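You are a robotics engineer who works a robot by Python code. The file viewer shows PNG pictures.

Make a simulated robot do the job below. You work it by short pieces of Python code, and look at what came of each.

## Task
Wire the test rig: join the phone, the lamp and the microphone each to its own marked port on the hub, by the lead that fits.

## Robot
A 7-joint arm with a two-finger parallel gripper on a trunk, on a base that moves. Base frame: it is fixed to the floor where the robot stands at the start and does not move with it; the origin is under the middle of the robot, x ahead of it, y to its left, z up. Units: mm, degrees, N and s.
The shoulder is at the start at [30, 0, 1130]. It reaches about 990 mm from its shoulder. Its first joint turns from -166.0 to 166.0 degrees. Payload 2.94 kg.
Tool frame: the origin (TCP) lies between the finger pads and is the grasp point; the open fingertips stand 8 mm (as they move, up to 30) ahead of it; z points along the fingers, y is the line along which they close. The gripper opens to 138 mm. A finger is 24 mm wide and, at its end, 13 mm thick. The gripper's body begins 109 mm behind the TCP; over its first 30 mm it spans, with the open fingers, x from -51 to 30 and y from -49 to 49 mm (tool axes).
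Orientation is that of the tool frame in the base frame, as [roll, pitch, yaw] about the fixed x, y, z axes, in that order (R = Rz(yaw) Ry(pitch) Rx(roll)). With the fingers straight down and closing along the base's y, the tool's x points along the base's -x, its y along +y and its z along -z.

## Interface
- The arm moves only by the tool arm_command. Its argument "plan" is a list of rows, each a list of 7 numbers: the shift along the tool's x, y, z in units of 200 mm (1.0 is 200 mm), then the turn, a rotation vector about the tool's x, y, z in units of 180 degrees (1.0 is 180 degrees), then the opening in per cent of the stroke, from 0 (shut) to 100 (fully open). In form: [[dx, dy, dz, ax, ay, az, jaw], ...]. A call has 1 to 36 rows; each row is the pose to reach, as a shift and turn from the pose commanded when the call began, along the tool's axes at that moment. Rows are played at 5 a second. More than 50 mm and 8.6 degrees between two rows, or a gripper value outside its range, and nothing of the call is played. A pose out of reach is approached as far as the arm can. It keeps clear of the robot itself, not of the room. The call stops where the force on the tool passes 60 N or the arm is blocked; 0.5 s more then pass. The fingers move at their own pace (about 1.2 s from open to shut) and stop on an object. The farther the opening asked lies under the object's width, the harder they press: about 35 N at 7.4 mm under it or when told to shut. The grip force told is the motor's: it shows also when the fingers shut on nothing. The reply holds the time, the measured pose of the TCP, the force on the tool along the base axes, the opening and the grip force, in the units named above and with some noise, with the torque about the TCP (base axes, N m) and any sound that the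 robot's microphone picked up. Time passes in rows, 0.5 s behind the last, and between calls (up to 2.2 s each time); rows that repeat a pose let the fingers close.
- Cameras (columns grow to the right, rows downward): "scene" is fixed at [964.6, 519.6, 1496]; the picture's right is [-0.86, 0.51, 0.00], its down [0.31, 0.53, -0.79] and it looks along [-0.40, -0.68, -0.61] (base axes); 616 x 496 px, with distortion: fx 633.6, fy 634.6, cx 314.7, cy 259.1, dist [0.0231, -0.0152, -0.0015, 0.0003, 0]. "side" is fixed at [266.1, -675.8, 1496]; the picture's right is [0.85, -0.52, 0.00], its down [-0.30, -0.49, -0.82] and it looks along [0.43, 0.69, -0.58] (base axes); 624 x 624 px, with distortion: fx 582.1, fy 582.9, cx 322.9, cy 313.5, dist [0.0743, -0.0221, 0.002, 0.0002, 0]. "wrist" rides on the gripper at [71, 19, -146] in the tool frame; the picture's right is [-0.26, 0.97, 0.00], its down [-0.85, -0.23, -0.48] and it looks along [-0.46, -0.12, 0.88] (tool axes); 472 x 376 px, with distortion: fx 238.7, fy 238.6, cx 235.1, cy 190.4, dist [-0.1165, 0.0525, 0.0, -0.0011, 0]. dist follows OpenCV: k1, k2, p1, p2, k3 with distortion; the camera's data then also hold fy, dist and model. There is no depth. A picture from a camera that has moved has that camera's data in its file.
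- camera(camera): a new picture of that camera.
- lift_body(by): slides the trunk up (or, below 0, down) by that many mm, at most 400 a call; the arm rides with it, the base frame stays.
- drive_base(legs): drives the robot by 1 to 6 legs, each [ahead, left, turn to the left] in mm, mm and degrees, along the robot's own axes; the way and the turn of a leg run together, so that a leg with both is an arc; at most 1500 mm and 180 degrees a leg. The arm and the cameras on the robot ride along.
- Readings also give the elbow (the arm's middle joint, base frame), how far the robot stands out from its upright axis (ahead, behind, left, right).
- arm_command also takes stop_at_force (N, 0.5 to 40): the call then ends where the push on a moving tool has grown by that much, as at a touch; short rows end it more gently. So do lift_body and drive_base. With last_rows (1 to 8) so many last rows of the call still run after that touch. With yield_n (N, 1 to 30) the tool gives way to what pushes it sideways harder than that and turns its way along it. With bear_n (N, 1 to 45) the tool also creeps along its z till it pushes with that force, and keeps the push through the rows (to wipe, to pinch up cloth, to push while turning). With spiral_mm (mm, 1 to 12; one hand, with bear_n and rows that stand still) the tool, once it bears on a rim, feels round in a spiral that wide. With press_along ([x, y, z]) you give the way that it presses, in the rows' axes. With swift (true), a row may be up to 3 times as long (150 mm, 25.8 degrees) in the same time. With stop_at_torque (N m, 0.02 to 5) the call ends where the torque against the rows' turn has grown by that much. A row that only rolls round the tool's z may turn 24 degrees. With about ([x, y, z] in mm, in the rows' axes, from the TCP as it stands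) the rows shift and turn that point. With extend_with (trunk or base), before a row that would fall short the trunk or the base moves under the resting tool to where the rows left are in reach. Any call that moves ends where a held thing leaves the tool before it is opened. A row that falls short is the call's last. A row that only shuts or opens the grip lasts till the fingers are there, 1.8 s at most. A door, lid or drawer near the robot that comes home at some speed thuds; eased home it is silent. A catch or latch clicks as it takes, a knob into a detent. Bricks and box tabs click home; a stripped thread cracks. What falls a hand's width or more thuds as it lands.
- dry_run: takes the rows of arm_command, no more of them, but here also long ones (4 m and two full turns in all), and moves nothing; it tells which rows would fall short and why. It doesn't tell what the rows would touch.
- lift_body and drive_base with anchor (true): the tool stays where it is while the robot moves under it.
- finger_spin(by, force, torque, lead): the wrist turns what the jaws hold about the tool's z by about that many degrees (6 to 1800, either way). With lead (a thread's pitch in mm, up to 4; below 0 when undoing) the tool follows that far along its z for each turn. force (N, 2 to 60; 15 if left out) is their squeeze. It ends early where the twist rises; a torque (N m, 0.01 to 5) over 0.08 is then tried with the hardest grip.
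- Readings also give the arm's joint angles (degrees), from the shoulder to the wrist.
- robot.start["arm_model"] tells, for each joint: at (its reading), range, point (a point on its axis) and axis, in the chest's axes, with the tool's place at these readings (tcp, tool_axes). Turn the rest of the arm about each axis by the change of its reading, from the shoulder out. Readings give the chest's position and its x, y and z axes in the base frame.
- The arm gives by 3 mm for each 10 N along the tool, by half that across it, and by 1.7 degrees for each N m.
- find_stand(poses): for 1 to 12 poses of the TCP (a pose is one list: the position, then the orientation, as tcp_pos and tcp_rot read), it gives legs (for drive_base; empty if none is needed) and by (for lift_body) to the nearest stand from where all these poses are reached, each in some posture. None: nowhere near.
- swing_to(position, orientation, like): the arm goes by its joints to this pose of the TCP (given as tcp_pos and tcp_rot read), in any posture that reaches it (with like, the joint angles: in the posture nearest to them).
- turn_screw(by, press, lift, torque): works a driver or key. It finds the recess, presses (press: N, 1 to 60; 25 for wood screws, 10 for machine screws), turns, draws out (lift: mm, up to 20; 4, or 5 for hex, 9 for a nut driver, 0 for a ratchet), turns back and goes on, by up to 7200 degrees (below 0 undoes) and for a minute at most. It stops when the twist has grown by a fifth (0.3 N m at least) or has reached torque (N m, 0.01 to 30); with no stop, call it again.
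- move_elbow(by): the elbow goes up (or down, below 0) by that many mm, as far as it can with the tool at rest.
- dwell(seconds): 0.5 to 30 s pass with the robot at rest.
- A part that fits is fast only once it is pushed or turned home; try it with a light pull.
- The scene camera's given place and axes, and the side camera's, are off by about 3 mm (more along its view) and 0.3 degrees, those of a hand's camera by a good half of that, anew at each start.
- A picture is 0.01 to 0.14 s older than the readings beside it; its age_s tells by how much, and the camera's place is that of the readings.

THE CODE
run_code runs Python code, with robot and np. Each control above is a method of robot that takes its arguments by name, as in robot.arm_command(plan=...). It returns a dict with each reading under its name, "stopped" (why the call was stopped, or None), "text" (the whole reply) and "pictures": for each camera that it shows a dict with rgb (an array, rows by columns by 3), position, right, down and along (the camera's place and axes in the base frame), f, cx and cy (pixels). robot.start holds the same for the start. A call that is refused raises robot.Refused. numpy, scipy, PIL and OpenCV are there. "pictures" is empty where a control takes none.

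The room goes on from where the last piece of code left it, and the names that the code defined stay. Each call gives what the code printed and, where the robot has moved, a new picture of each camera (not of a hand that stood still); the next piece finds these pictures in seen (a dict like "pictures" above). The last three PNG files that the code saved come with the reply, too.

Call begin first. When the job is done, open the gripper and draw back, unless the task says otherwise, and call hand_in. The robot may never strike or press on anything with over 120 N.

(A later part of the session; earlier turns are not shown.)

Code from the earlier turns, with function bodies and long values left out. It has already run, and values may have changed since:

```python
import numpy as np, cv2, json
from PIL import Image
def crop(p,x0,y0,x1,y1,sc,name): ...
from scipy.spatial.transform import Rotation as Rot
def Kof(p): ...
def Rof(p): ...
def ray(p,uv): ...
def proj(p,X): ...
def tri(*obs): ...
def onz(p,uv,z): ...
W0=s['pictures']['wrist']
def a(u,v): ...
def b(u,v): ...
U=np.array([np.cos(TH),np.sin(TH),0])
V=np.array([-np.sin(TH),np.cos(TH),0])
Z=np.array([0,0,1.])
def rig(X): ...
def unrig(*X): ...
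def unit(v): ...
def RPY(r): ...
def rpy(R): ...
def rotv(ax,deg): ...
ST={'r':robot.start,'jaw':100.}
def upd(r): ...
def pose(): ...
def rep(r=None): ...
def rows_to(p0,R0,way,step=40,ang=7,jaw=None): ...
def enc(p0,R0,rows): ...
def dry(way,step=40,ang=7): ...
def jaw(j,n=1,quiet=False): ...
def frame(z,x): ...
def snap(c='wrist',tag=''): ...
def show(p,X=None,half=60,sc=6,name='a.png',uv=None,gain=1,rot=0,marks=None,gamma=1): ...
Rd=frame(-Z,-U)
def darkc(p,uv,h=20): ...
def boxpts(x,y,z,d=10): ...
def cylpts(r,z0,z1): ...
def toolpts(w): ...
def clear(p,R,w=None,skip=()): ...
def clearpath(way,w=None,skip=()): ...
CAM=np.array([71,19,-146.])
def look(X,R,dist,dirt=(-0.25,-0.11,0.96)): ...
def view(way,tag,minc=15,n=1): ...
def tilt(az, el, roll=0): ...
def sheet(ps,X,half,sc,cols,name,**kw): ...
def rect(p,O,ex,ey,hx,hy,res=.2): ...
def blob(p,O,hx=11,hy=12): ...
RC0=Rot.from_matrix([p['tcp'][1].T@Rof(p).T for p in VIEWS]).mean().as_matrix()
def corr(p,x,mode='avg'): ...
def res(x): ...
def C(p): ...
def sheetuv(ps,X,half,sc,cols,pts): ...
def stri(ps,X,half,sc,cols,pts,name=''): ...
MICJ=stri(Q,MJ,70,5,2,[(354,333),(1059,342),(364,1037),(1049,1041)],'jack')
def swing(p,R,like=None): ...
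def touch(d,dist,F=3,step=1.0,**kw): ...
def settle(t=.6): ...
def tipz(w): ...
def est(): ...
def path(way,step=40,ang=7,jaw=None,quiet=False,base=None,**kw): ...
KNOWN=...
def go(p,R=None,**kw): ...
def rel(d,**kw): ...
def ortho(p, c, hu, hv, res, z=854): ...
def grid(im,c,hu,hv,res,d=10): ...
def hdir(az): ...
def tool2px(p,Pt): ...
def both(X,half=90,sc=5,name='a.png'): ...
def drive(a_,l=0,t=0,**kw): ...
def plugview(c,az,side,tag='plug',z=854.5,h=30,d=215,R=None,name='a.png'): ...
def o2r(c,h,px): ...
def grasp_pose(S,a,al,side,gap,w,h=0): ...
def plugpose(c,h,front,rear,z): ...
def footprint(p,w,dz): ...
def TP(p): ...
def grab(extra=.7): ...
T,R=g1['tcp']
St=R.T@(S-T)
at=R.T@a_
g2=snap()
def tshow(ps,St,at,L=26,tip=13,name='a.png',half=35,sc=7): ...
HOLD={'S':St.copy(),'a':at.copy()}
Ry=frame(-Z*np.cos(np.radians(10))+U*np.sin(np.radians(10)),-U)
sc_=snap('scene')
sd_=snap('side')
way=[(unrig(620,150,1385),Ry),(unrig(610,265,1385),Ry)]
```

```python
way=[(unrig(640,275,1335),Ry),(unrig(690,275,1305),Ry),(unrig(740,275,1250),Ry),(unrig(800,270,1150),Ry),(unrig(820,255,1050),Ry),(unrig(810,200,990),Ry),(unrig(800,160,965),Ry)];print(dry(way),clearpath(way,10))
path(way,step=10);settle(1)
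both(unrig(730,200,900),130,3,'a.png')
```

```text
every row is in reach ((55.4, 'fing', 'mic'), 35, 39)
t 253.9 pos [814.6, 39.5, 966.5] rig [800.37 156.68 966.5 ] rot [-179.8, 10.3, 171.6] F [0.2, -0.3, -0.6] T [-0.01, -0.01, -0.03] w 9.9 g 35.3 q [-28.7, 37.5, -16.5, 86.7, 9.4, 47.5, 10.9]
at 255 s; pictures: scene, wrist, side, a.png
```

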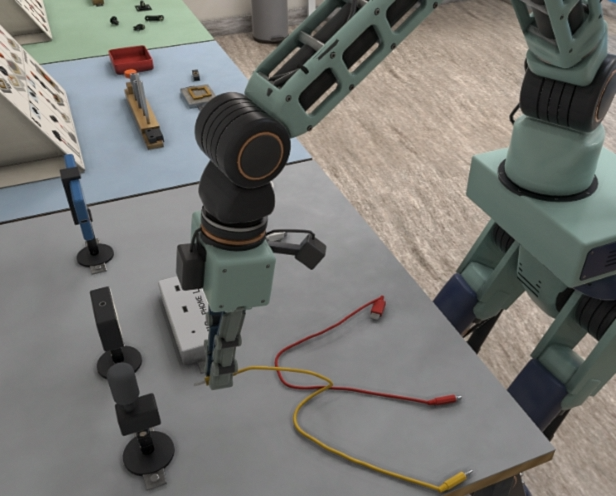

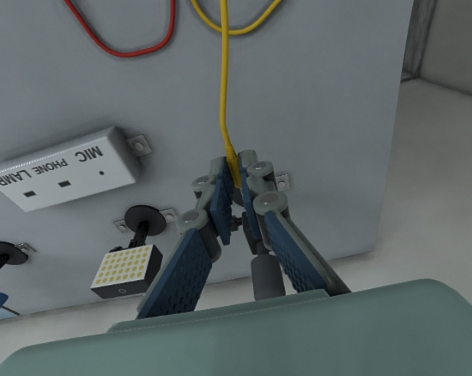

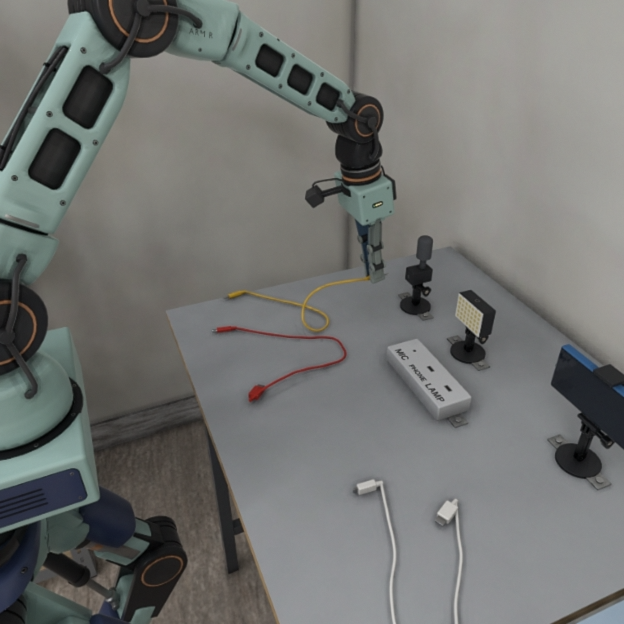

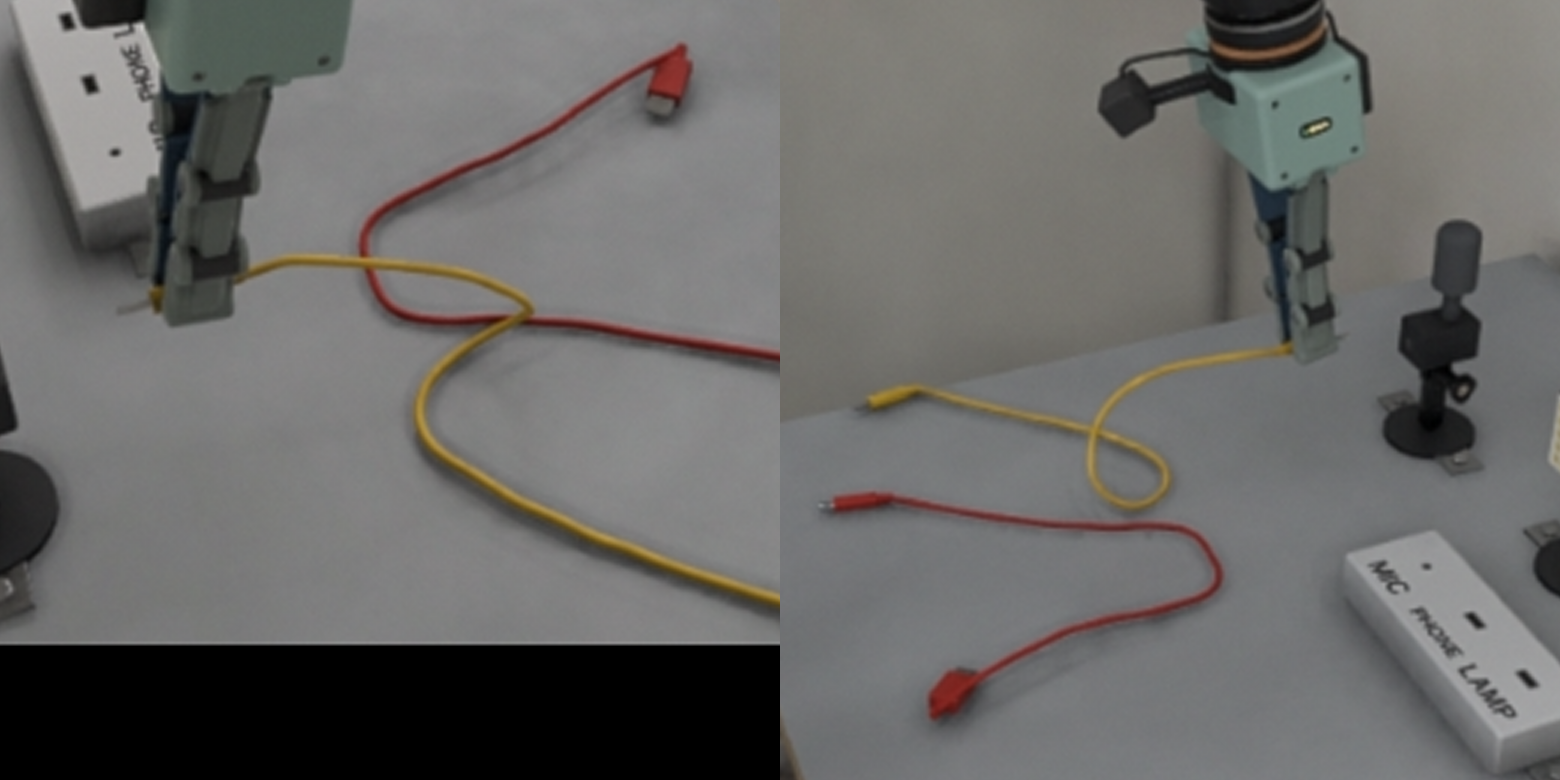

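```python
U2=unit(U+0.005*V);V2=np.cross(Z,U2)
def plugR(a_w,y_w,hold=None):
    hold=hold or HOLD;at=hold['a'];yt=np.array([0,1.,0])
    A=np.array([at,yt,np.cross(at,yt)]).T;a_w=unit(a_w);y_w=unit(y_w-a_w*(y_w@a_w))
    return np.array([a_w,y_w,np.cross(a_w,y_w)]).T@A.T
def plugT(J,R,back,hold=None):
    # TCP that puts the shoulder 'back' mm before the socket mouth J
    hold=hold or HOLD;return J-R@(hold['S']+back*hold['a'])
Rm=plugR(U2,V2);print(rpy(Rm),rig(MICJ))
ims=[];MM=[]
for off in (5,35,-35,0):
    go(plugT(MICJ,Rm,25)+off*V,Rm,step=15,quiet=True);settle();p=snap();MM.append(p)
    ims.append(show(C(p),MICJ,25,10,name=None,marks=[MICJ],gamma=.55))
Image.fromarray(np.vstack([np.hstack(ims[:2]),np.hstack(ims[2:])])).save('a.png');rep()
```

```text
[180.     9.9  171.99] [876.23 159.49 924.39]
t 262.0 pos [847.2, 39.7, 950.2] rig [832.6  161.58 950.2 ] rot [179.9, 10.1, 172.1] F [0.2, -0.8, 0.4] T [0.01, 0.01, 0.0] w 9.9 g 35.1 q [-25.9, 43.4, -14.7, 78.8, 9.8, 49.4, 10.0]
at 262 s; pictures: scene, wrist, side, a.png
```

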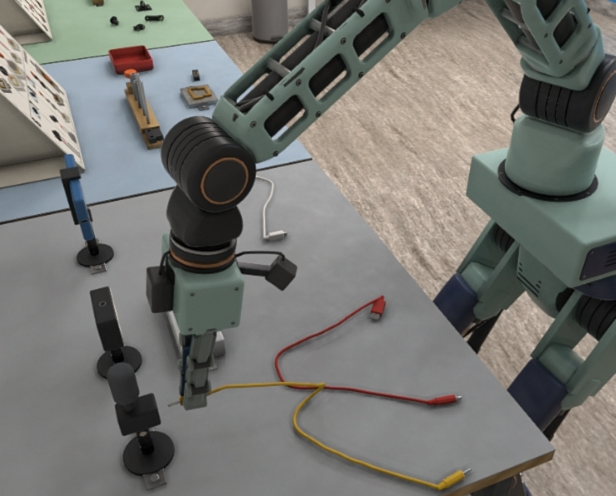

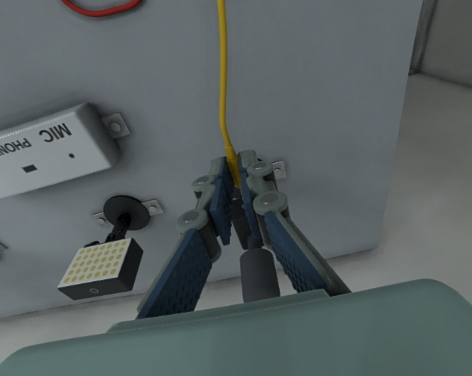

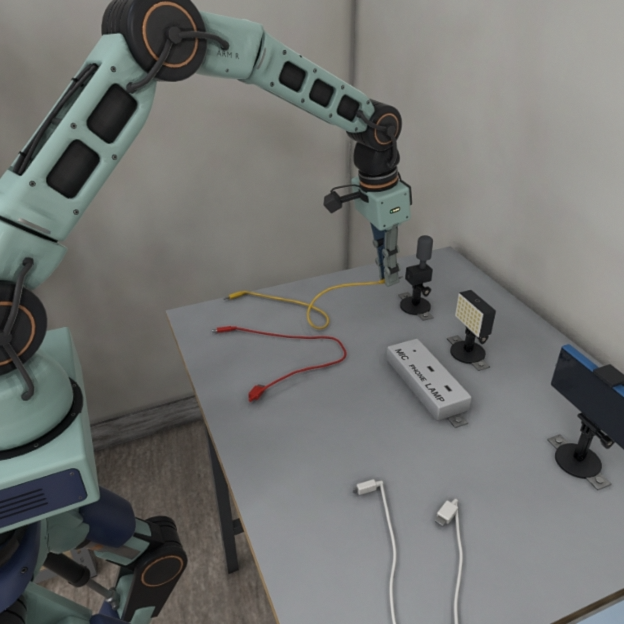

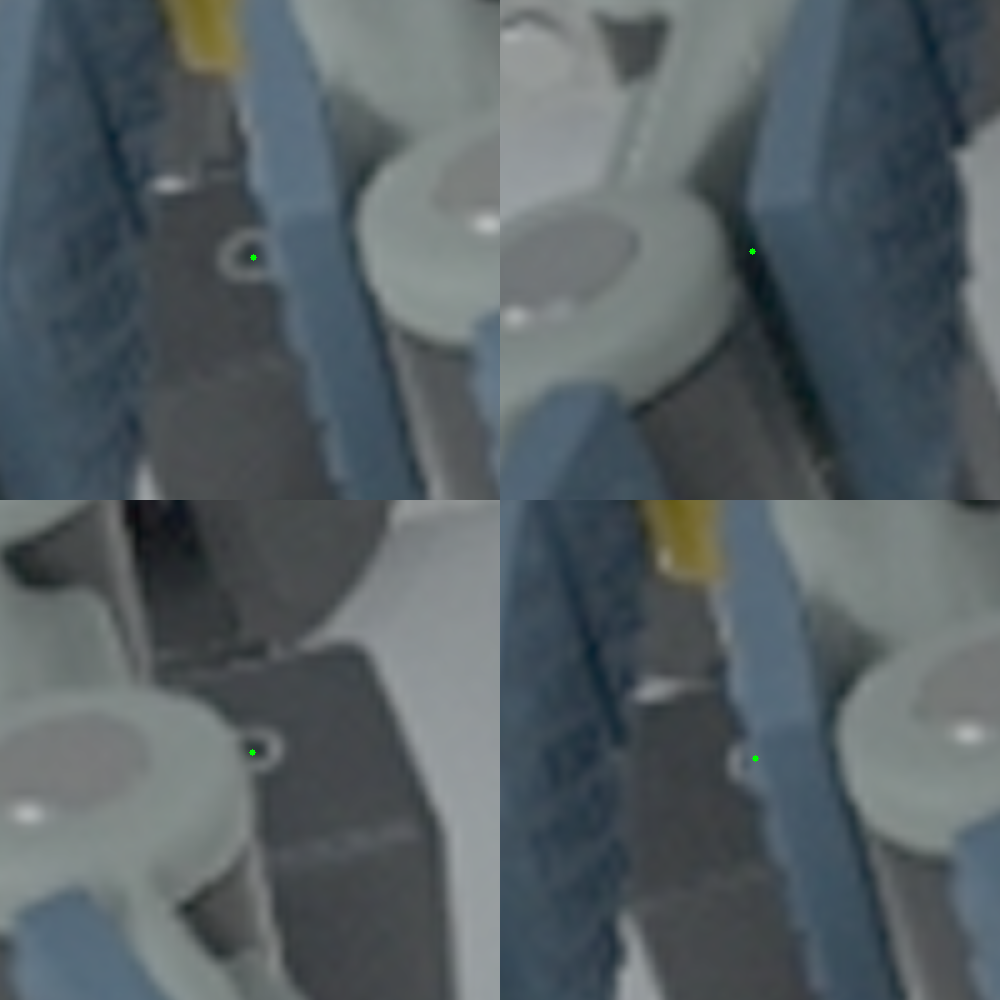

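```python
def test(p):
    T,R=p['tcp'];Rc=Rot.from_matrix([Rof(p).T@RC0.T,R]).mean().as_matrix()
    return (T+np.array(p['position'])-R@CAM)/2,Rc
def offs(p,J,hold=None):
    hold=hold or HOLD;T,R=test(p);return rig(J-(T+R@hold['S'])),rig(R@hold['a'])
for p in MM: print(offs(p,MICJ))
def relt(d,**kw):
    # pure relative move, d in base axes
    p,R=est();return path([(p+np.array(d,float),R)],base=(p,R),**kw)
def feed(dist,F,step=1.0,ax=None,**kw):
    ax=HOLD['a'] if ax is None else ax;n=int(np.ceil(abs(dist)/step))
    r=upd(robot.arm_command(plan=[[*map(float,ax*dist*(i+1)/n/200),0,0,0,ST['jaw']] for i in range(n)],stop_at_force=F,**kw));ST['est']=None
    extra(r);return r
def extra(r):
    for l in r['text'].split('\n'):
        if not l.split(':')[0] in KNOWN: print('   >>',l)
def state(J,tag=''):
    f=settle();p=snap();o,a=offs(p,J);print(tag,'socket-shoulder',o,'axis',a,'F',rig(f),'T',rig(ST['r']['ft_torque']),'w',ST['r']['width']);return p
o=np.mean([offs(p,MICJ)[0]+[0,off,0] for p,off in zip(MM,(5,35,-35,0))],0)*.5+offs(MM[-1],MICJ)[0]*.5
print(o);relt(unrig(o[0]-17,o[1],o[2]),quiet=True,step=5);p=state(MICJ,'pre')
```

```text
(array([24.62, -4.26,  0.33]), array([1.  , 0.01, 0.  ]))
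(array([ 26.08, -33.82,   0.02]), array([ 1.  ,  0.01, -0.  ]))
(array([24.04, 35.88,  1.44]), array([1.  , 0.01, 0.  ]))
(array([23.85, -2.06,  0.53]), array([1.  , 0.01, 0.  ]))
[24.25 -0.94  0.56]
pre socket-shoulder [16.55  0.26 -0.06] axis [1.   0.01 0.  ] F [-0.33 -0.03 -0.05] T [ 0.03 -0.01  0.01] w 9.9
at 263 s; pictures: scene, wrist, side
```

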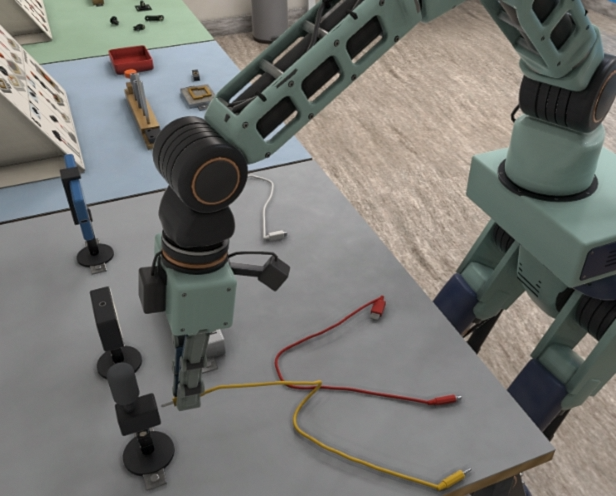

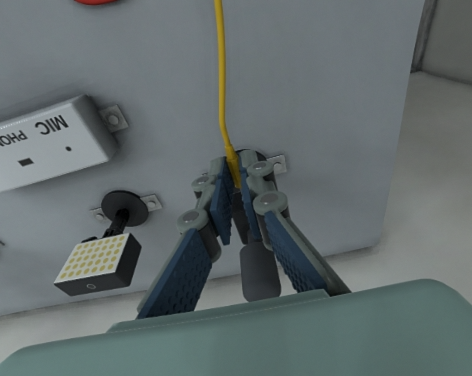

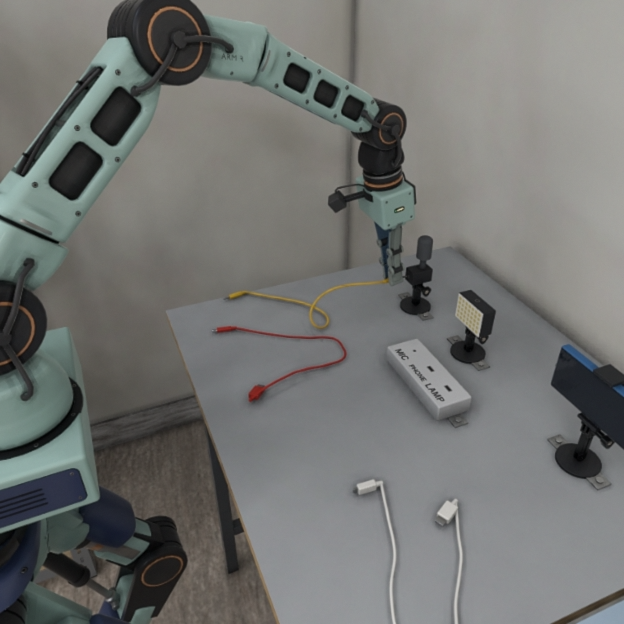

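```python
def steps(J,n,d=1.0,Fmax=6,ax=None):
    ax=HOLD['a'] if ax is None else ax
    for i in range(n):
        r=upd(robot.arm_command(plan=[[*map(float,ax*d/200),0,0,0,ST['jaw']]]*3));extra(r);ST['est']=None
        f=np.array(r['mean force']);T,R=pose()
        print(i,'gap',rig(J-(T+R@HOLD['S'])),'F',rig(f),'T',rig(r['ft_torque']),'w',r['width'],r['stopped'] or '')
        if np.linalg.norm(f)>Fmax or r['stopped']: break
steps(MICJ,12)
```

```text
0 gap [16.52  0.45 -1.18] F [-0.15  0.13  0.24] T [-0.01  0.01 -0.02] w 9.9 
1 gap [16.27  0.11 -0.18] F [-0.26  0.03  0.14] T [ 0.01  0.03 -0.02] w 9.9 
2 gap [15.47  0.7  -0.38] F [-0.17  0.17  0.  ] T [ 0.03 -0.02 -0.02] w 9.9 
3 gap [14.49 -0.85 -0.68] F [-0.1  -0.16  0.15] T [-0.01  0.01 -0.02] w 9.9 
4 gap [14.49 -0.85 -0.68] F [-0.38  0.06 -0.12] T [ 0.   -0.02 -0.02] w 9.9 
5 gap [12.07  0.1  -0.55] F [-0.33  0.03 -0.21] T [ 0.01  0.05 -0.02] w 9.9 
6 gap [11.66  0.47 -0.41] F [-1.63  0.06 -0.96] T [-0.01  0.07  0.04] w 9.9 
7 gap [11.78 -0.15 -0.01] F [-4.98 -0.12 -2.23] T [-0.    0.22  0.  ] w 9.9 
8 gap [11.68 -0.17 -0.01] F [-5.31  0.05 -1.91] T [0.03 0.24 0.  ] w 9.9 
9 gap [8.26 0.15 0.46] F [-4.01 -0.83 -2.68] T [0.04 0.22 0.01] w 9.9 
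10 gap [7.96 0.11 0.46] F [-3.52 -0.96 -2.86] T [-0.01  0.14 -0.01] w 9.9 
11 gap [ 6.45 -0.85  1.52] F [-2.55 -1.27 -2.5 ] T [-0.02  0.15 -0.03] w 9.9
at 272 s; pictures: scene, wrist, side
```

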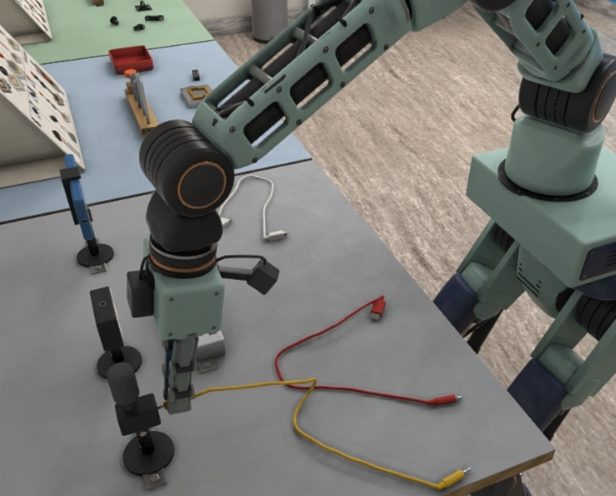

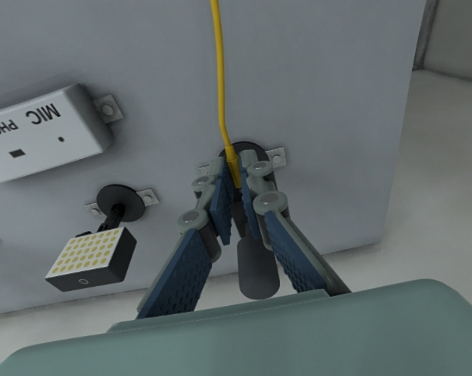

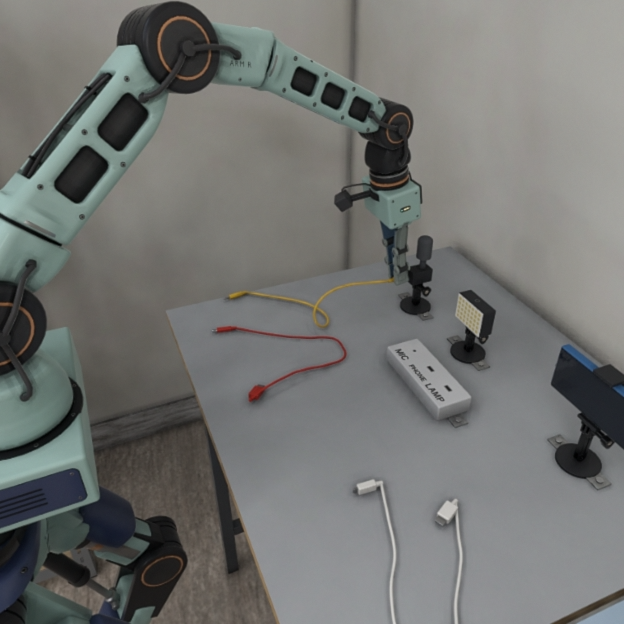

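```python
relt(unrig(0,-0.2,-0.6),quiet=True);print(rig(settle()))
steps(MICJ,10,Fmax=14)
```

```text
[-2.13 -1.57 -2.78]
0 gap [ 6.04 -0.84  1.52] F [-3.43 -0.57 -1.94] T [ 0.    0.12 -0.01] w 9.9 
1 gap [6.2  1.51 2.32] F [-3.57 -0.44 -1.62] T [ 0.01  0.09 -0.04] w 9.9 
2 gap [5.84 1.53 2.16] F [-4.93 -0.45 -1.24] T [-0.04  0.18 -0.06] w 9.9 
3 gap [ 4.95 -0.69  0.96] F [-6.88 -1.66 -0.37] T [-0.03  0.18 -0.04] w 9.9 
4 gap [ 4.6  -0.69  0.99] F [-7.64 -1.73 -0.24] T [-0.04  0.17 -0.02] w 9.9 
5 gap [ 4.5  -0.71  0.99] F [-8.66 -1.78  0.61] T [-0.04  0.23 -0.03] w 9.9 
6 gap [2.51 0.63 1.69] F [-9.93 -1.32  0.99] T [-0.02  0.21 -0.02] w 9.9 
7 gap [-0.3   0.31  0.36] F [-9.49 -1.65  0.06] T [-0.03  0.19 -0.02] w 9.9 
   >> heard: snap
8 gap [-0.65 -0.83  1.46] F [-8.54 -1.57 -0.31] T [-0.02  0.22 -0.01] w 9.9 
9 gap [-1.16 -0.77  1.46] F [-7.9  -1.45 -0.57] T [-0.02  0.23 -0.06] w 9.9
at 280 s; pictures: scene, wrist, side
```

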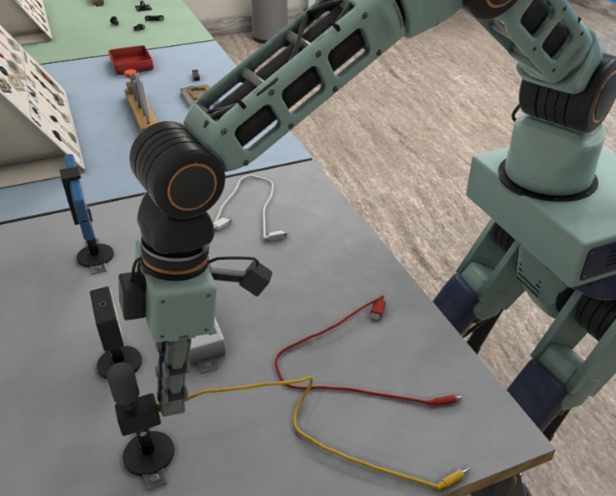

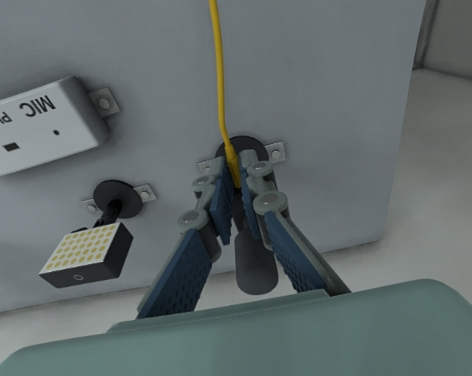

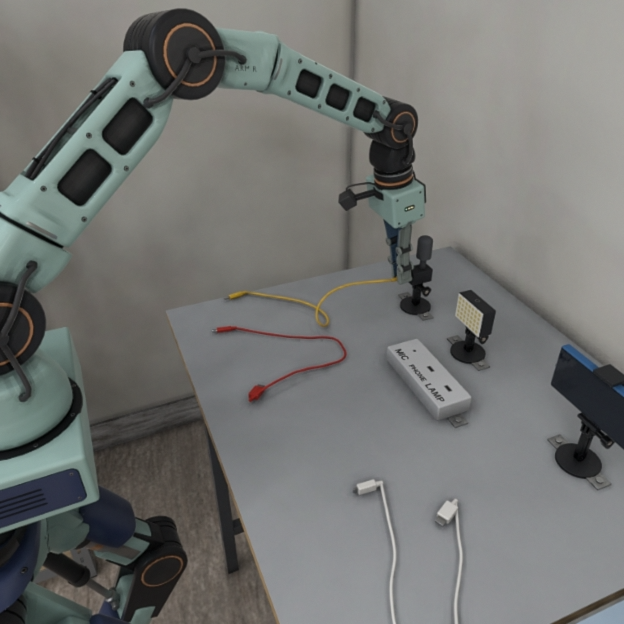

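```python
steps(MICJ,5,d=.7,Fmax=13)
p1=snap()
def relax(J,n=6,pull=0):
    # move along with the force felt till it is small (about 5 N/mm), or till it pulls by 'pull' N
    for i in range(n):
        f=settle();R=pose()[1];f=f-pull*(R@HOLD['a'])
        print('  relax F',rig(f+pull*(R@HOLD['a'])),'gap',rig(J-(pose()[0]+R@HOLD['S'])))
        if np.linalg.norm(f)<1.2: break
        d=f*.16;d*=min(1,1.5/np.linalg.norm(d))
        r=upd(robot.arm_command(plan=[[*map(float,R.T@d/200),0,0,0,ST['jaw']]]));extra(r);ST['est']=None
relax(MICJ);relax(MICJ,pull=3);p2=snap()
tshow([g2,p1,p2],HOLD['S'],HOLD['a'])
```

```text
0 gap [-1.12 -0.81  1.49] F [-10.69  -1.45   0.03] T [-0.06  0.24 -0.09] w 9.9 
1 gap [-1.74 -0.4   0.32] F [-12.38  -1.46   0.07] T [-0.06  0.3  -0.05] w 9.9 
2 gap [-1.74 -0.4   0.32] F [-12.61  -0.84   0.45] T [-0.02  0.26 -0.08] w 9.9 
3 gap [-1.88 -0.36  0.29] F [-13.48  -1.88   0.21] T [-0.06  0.26 -0.06] w 9.9 
  relax F [-13.76  -1.81   0.54] gap [-1.88 -0.36  0.29]
  relax F [-11.17  -1.58  -0.22] gap [-1.83 -0.31  0.36]
  relax F [-8.17 -0.52 -0.67] gap [-1.78 -0.38  0.42]
  relax F [-5.24  0.69 -0.8 ] gap [-1.78 -0.27  0.46]
  relax F [-3.15  0.27 -0.98] gap [-1.83 -0.27  0.42]
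  relax F [-3.07  0.36 -0.95] gap [-1.83 -0.27  0.42]
  relax F [-1.39  0.59 -0.83] gap [-1.82 -0.26  0.45]
  relax F [-0.15  0.09 -0.4 ] gap [-1.86 -0.26  0.42]
  relax F [ 2.09 -0.36  1.78] gap [-1.84 -0.31  0.45]
  relax F [ 3.24 -0.71  0.39] gap [-1.84 -0.31  0.45]
at 292 s; pictures: scene, wrist, side, a.png
```

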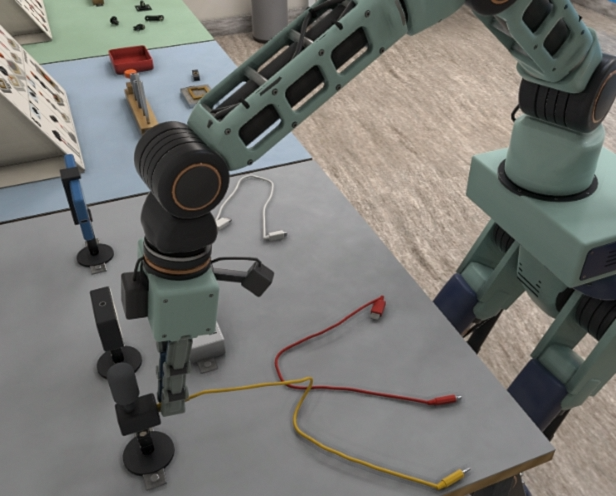

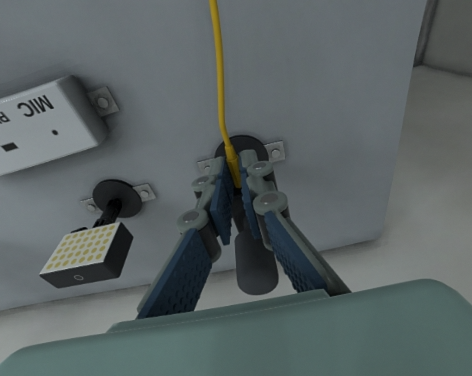

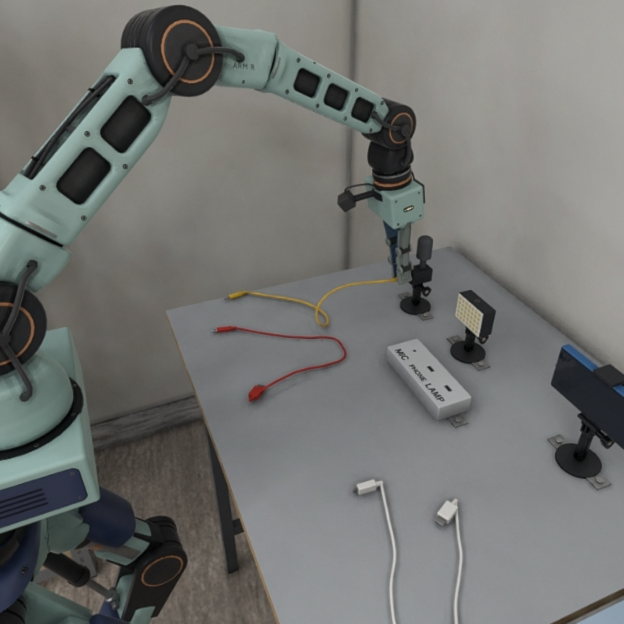

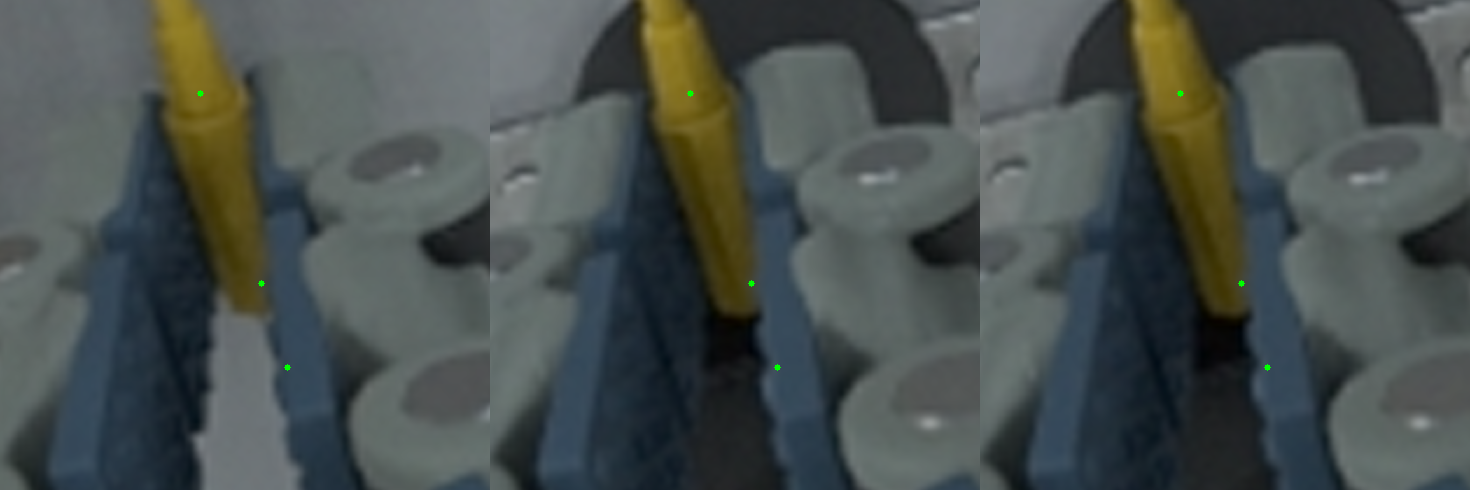

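```python
relax(MICJ,pull=-1)
def release(j,up=45):
    jaw(j,3,quiet=True);print('open',ST['r']['width'],rig(settle()));p,R=pose();ST['est']=None
    go(p-R[:,2]*up,R,step=5,stop_at_force=3)
release(14,50)
jaw(60,2,quiet=True);R=tilt(-35,25)
p=view([(unrig(800,160,1040),pose()[1]),(look(MICJ-10*U,R,260),R)],'micdone')
show(C(p),MICJ-15*U,50,8,'a.png',gamma=.6)
```

```text
relax F [ 2.99 -0.82  0.68] gap [-1.84 -0.31  0.45]
  relax F [ 1.19 -0.36  0.56] gap [-1.8  -0.36  0.49]
  relax F [ 0.34 -0.1   0.4 ] gap [-1.85 -0.37  0.42]
  relax F [ 0.52 -0.21  0.44] gap [-1.85 -0.37  0.42]
  relax F [-1.84  0.18  0.05] gap [-1.82 -0.26  0.45]
open 19.4 [-0.12 -0.14  0.25]
t 300.5 pos [862.7, 35.0, 997.5] rig [848.61 159.17 997.5 ] rot [-180.0, 10.0, 172.1] F [-0.5, 0.0, -0.1] T [0.02, -0.01, 0.02] w 19.4 g 0.2 q [-24.6, 42.6, -14.7, 71.6, 9.0, 57.2, 10.0]  
micdone 94 (39.5, 'fing', 'michead') err [ 0.63 -0.51  0.1 ] [-47.1, 43.2, -33.9, 76.4, 1.7, 51.9, 58.3] 
a.png origin 171 84 scale 8
at 304 s; pictures: scene, wrist, side, a.png
```

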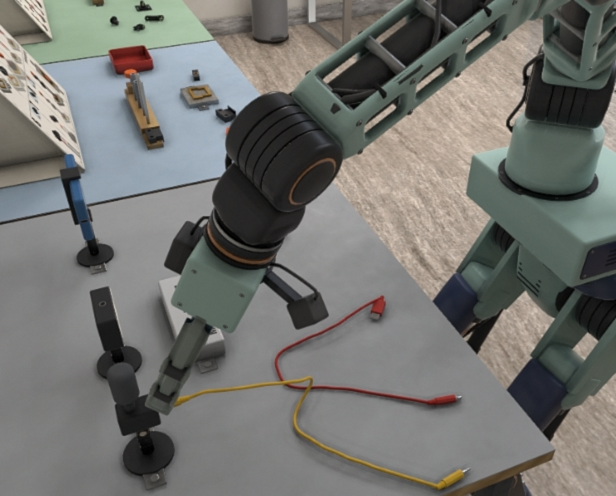

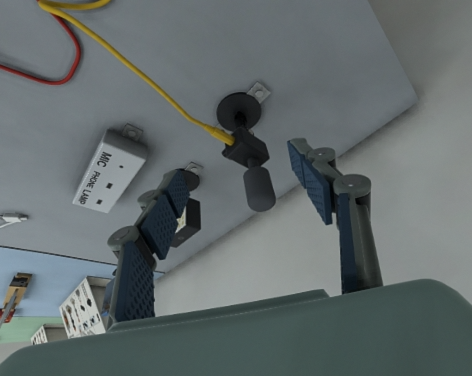

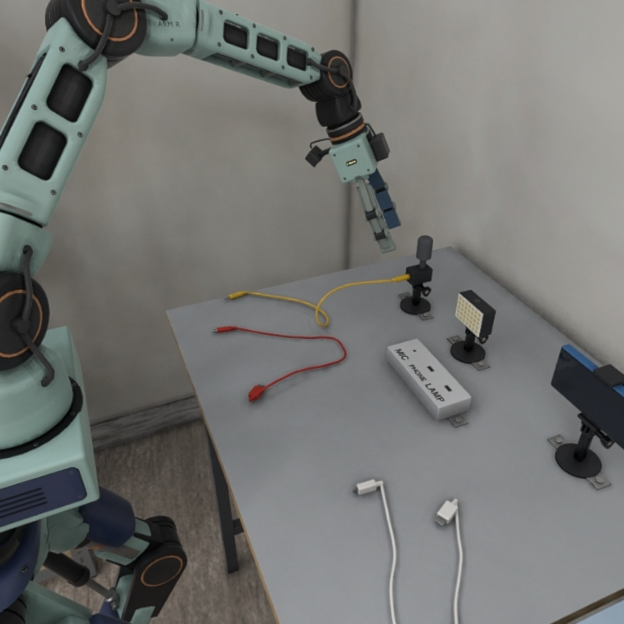

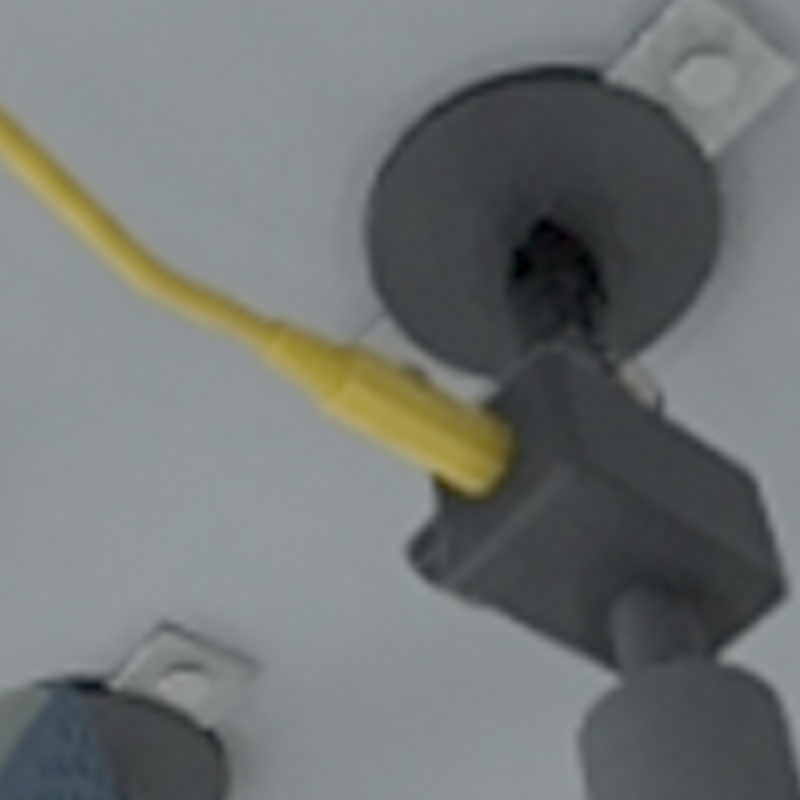

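```python
jaw(100,2,quiet=True)
X=unrig(548,32,856);RV=[]
go(unrig(720,100,1050),Rd,quiet=True)
for az,el,d in [(0,-15,215),(0,5,215),(90,20,220),(-90,20,220)]:
    R=tilt(az,el);p=view([(look(X,R,d,(-0.12,-0.05,1)),R)],'redA')
    if p: RV.append(p)
sheet([C(p) for p in RV],X,40,8,2,'a.png',gamma=.8)
```

```text
redA 95 (48.3, 'fing', 'table') err [ 1.7  -0.56 -1.46] [-18.5, 31.6, -18.0, 110.9, 12.0, 54.3, -6.5] 
redA 96 (52.3, 'fing', 'table') err [1.05 1.48 0.29] [-23.7, 15.0, -19.8, 132.6, 9.8, 28.8, -3.3] 
redA 97 (67.1, 'fing', 'table') err [-0.5  -0.64  1.66] [11.0, 13.3, 5.1, 134.4, 30.8, 38.7, -121.1] 
NOT moved redA would fall short: row 1 (row 1: joint 4 at its end (1 is at the shoulder); short by 28.0 mm and 131.0 degrees; another posture of the arm reaches the last pose; with extend_with the robot looks for a place from which the rows are in reach)
at 315 s; pictures: scene, wrist, side, a.png
```

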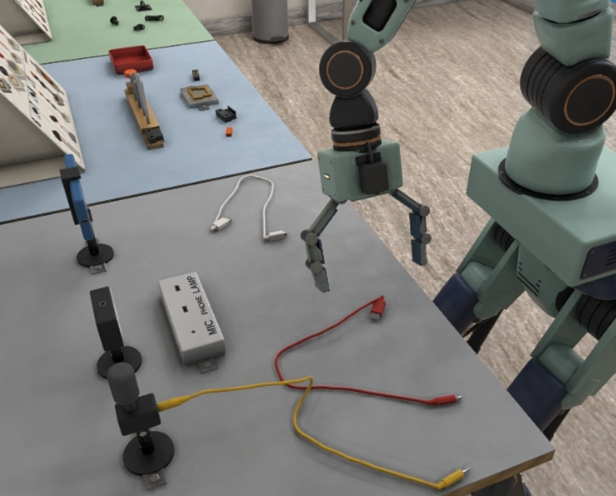

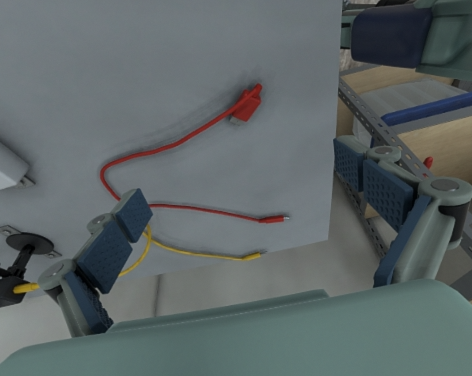

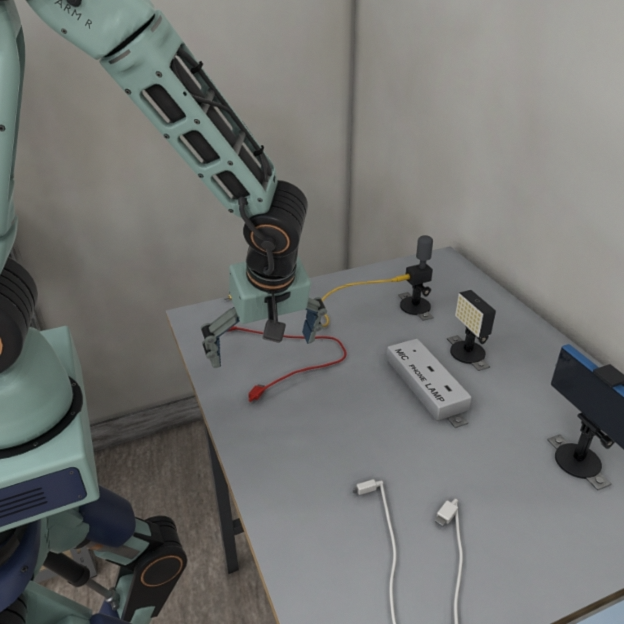

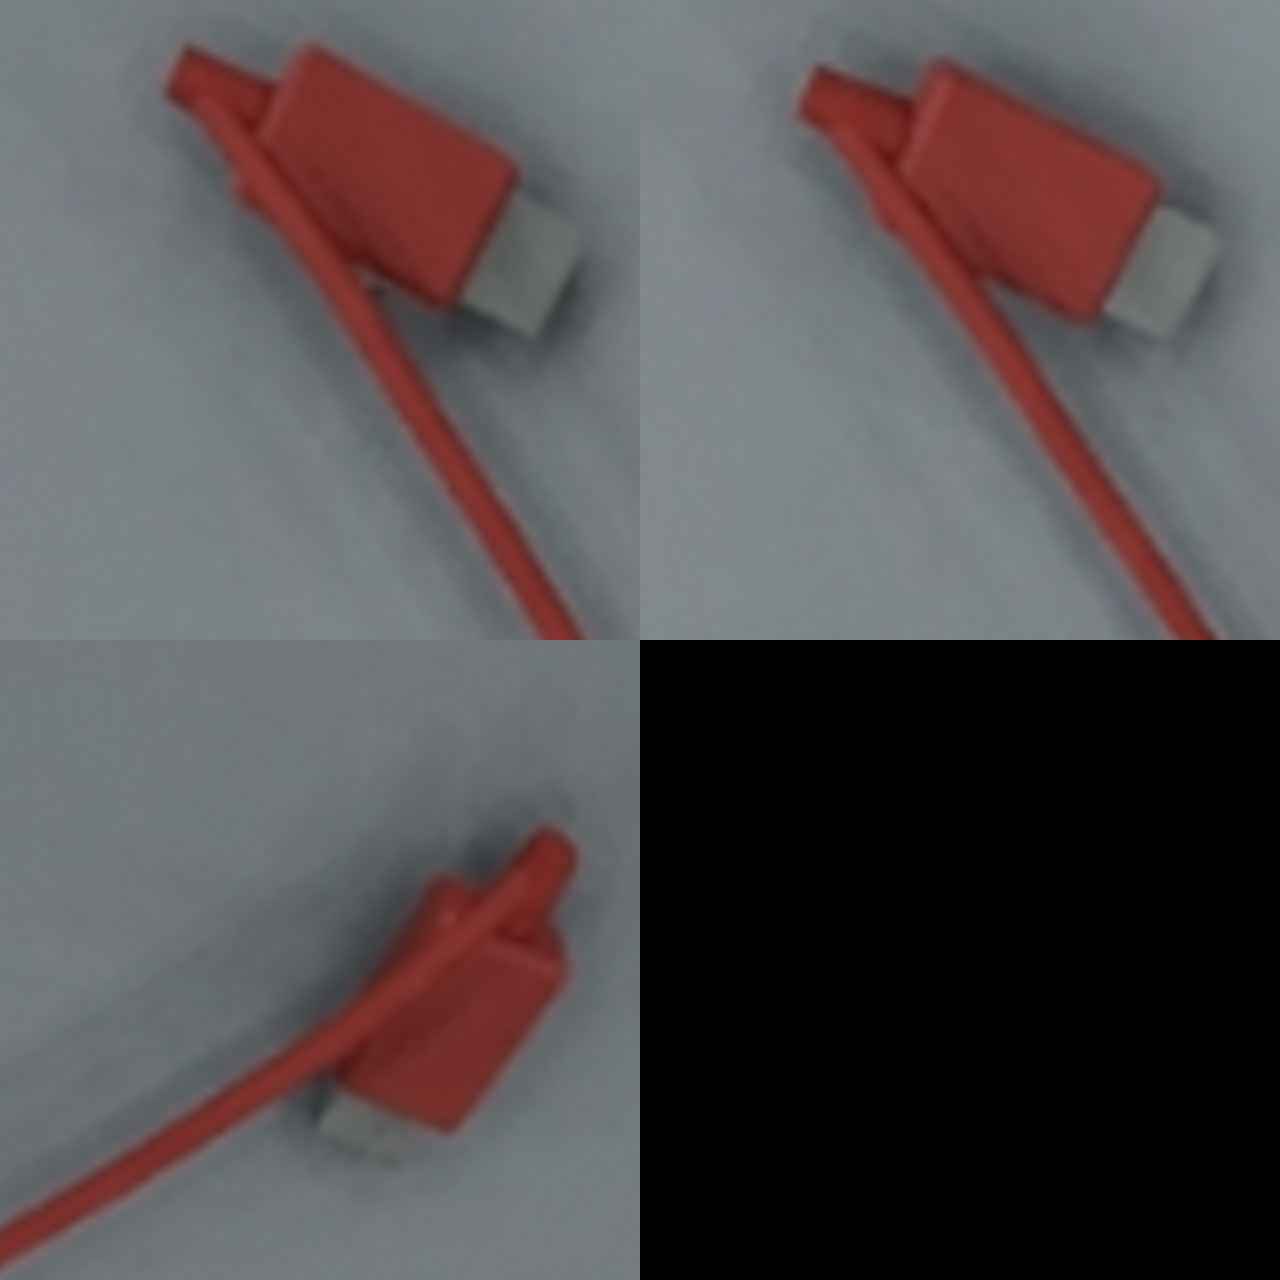

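```python
c=(590,50)
ims=[grid(ortho(C(p),c,70,60,.25,858),c,70,60,.25) for p in RV]
Image.fromarray(np.hstack(ims)).save('a.png')
X=unrig(655,-225,856);WV=[]
for az,el,d in [(0,-10,240),(0,20,240),(60,15,240)]:
    R=tilt(az,el);p=view([(look(X,R,d,(-0.12,-0.05,1)),R)],'whites')
    if p: WV.append(p)
sheet([C(p) for p in WV],unrig(686,-262,856),30,8,3,'b.png',gamma=1.2)
sheet([C(p) for p in WV],unrig(616,-191,856),30,8,3,'c.png',gamma=1.2)
```

```text
whites 98 (72.0, 'fing', 'table') err [ 1.9   1.66 -0.53] [4.8, 46.2, -28.6, 80.2, 17.0, 67.8, -34.9] 
whites 99 (78.5, 'fing', 'hub') err [-0.66  0.74 -0.06] [18.2, 21.2, -17.3, 118.8, 37.4, 29.1, -64.6] 
whites 100 (94.2, 'fing', 'table') err [-1.28 -1.79  0.25] [27.5, 29.3, -7.4, 102.9, 24.0, 51.6, -109.5]
at 324 s; pictures: scene, wrist, side, a.png, b.png, c.png
```

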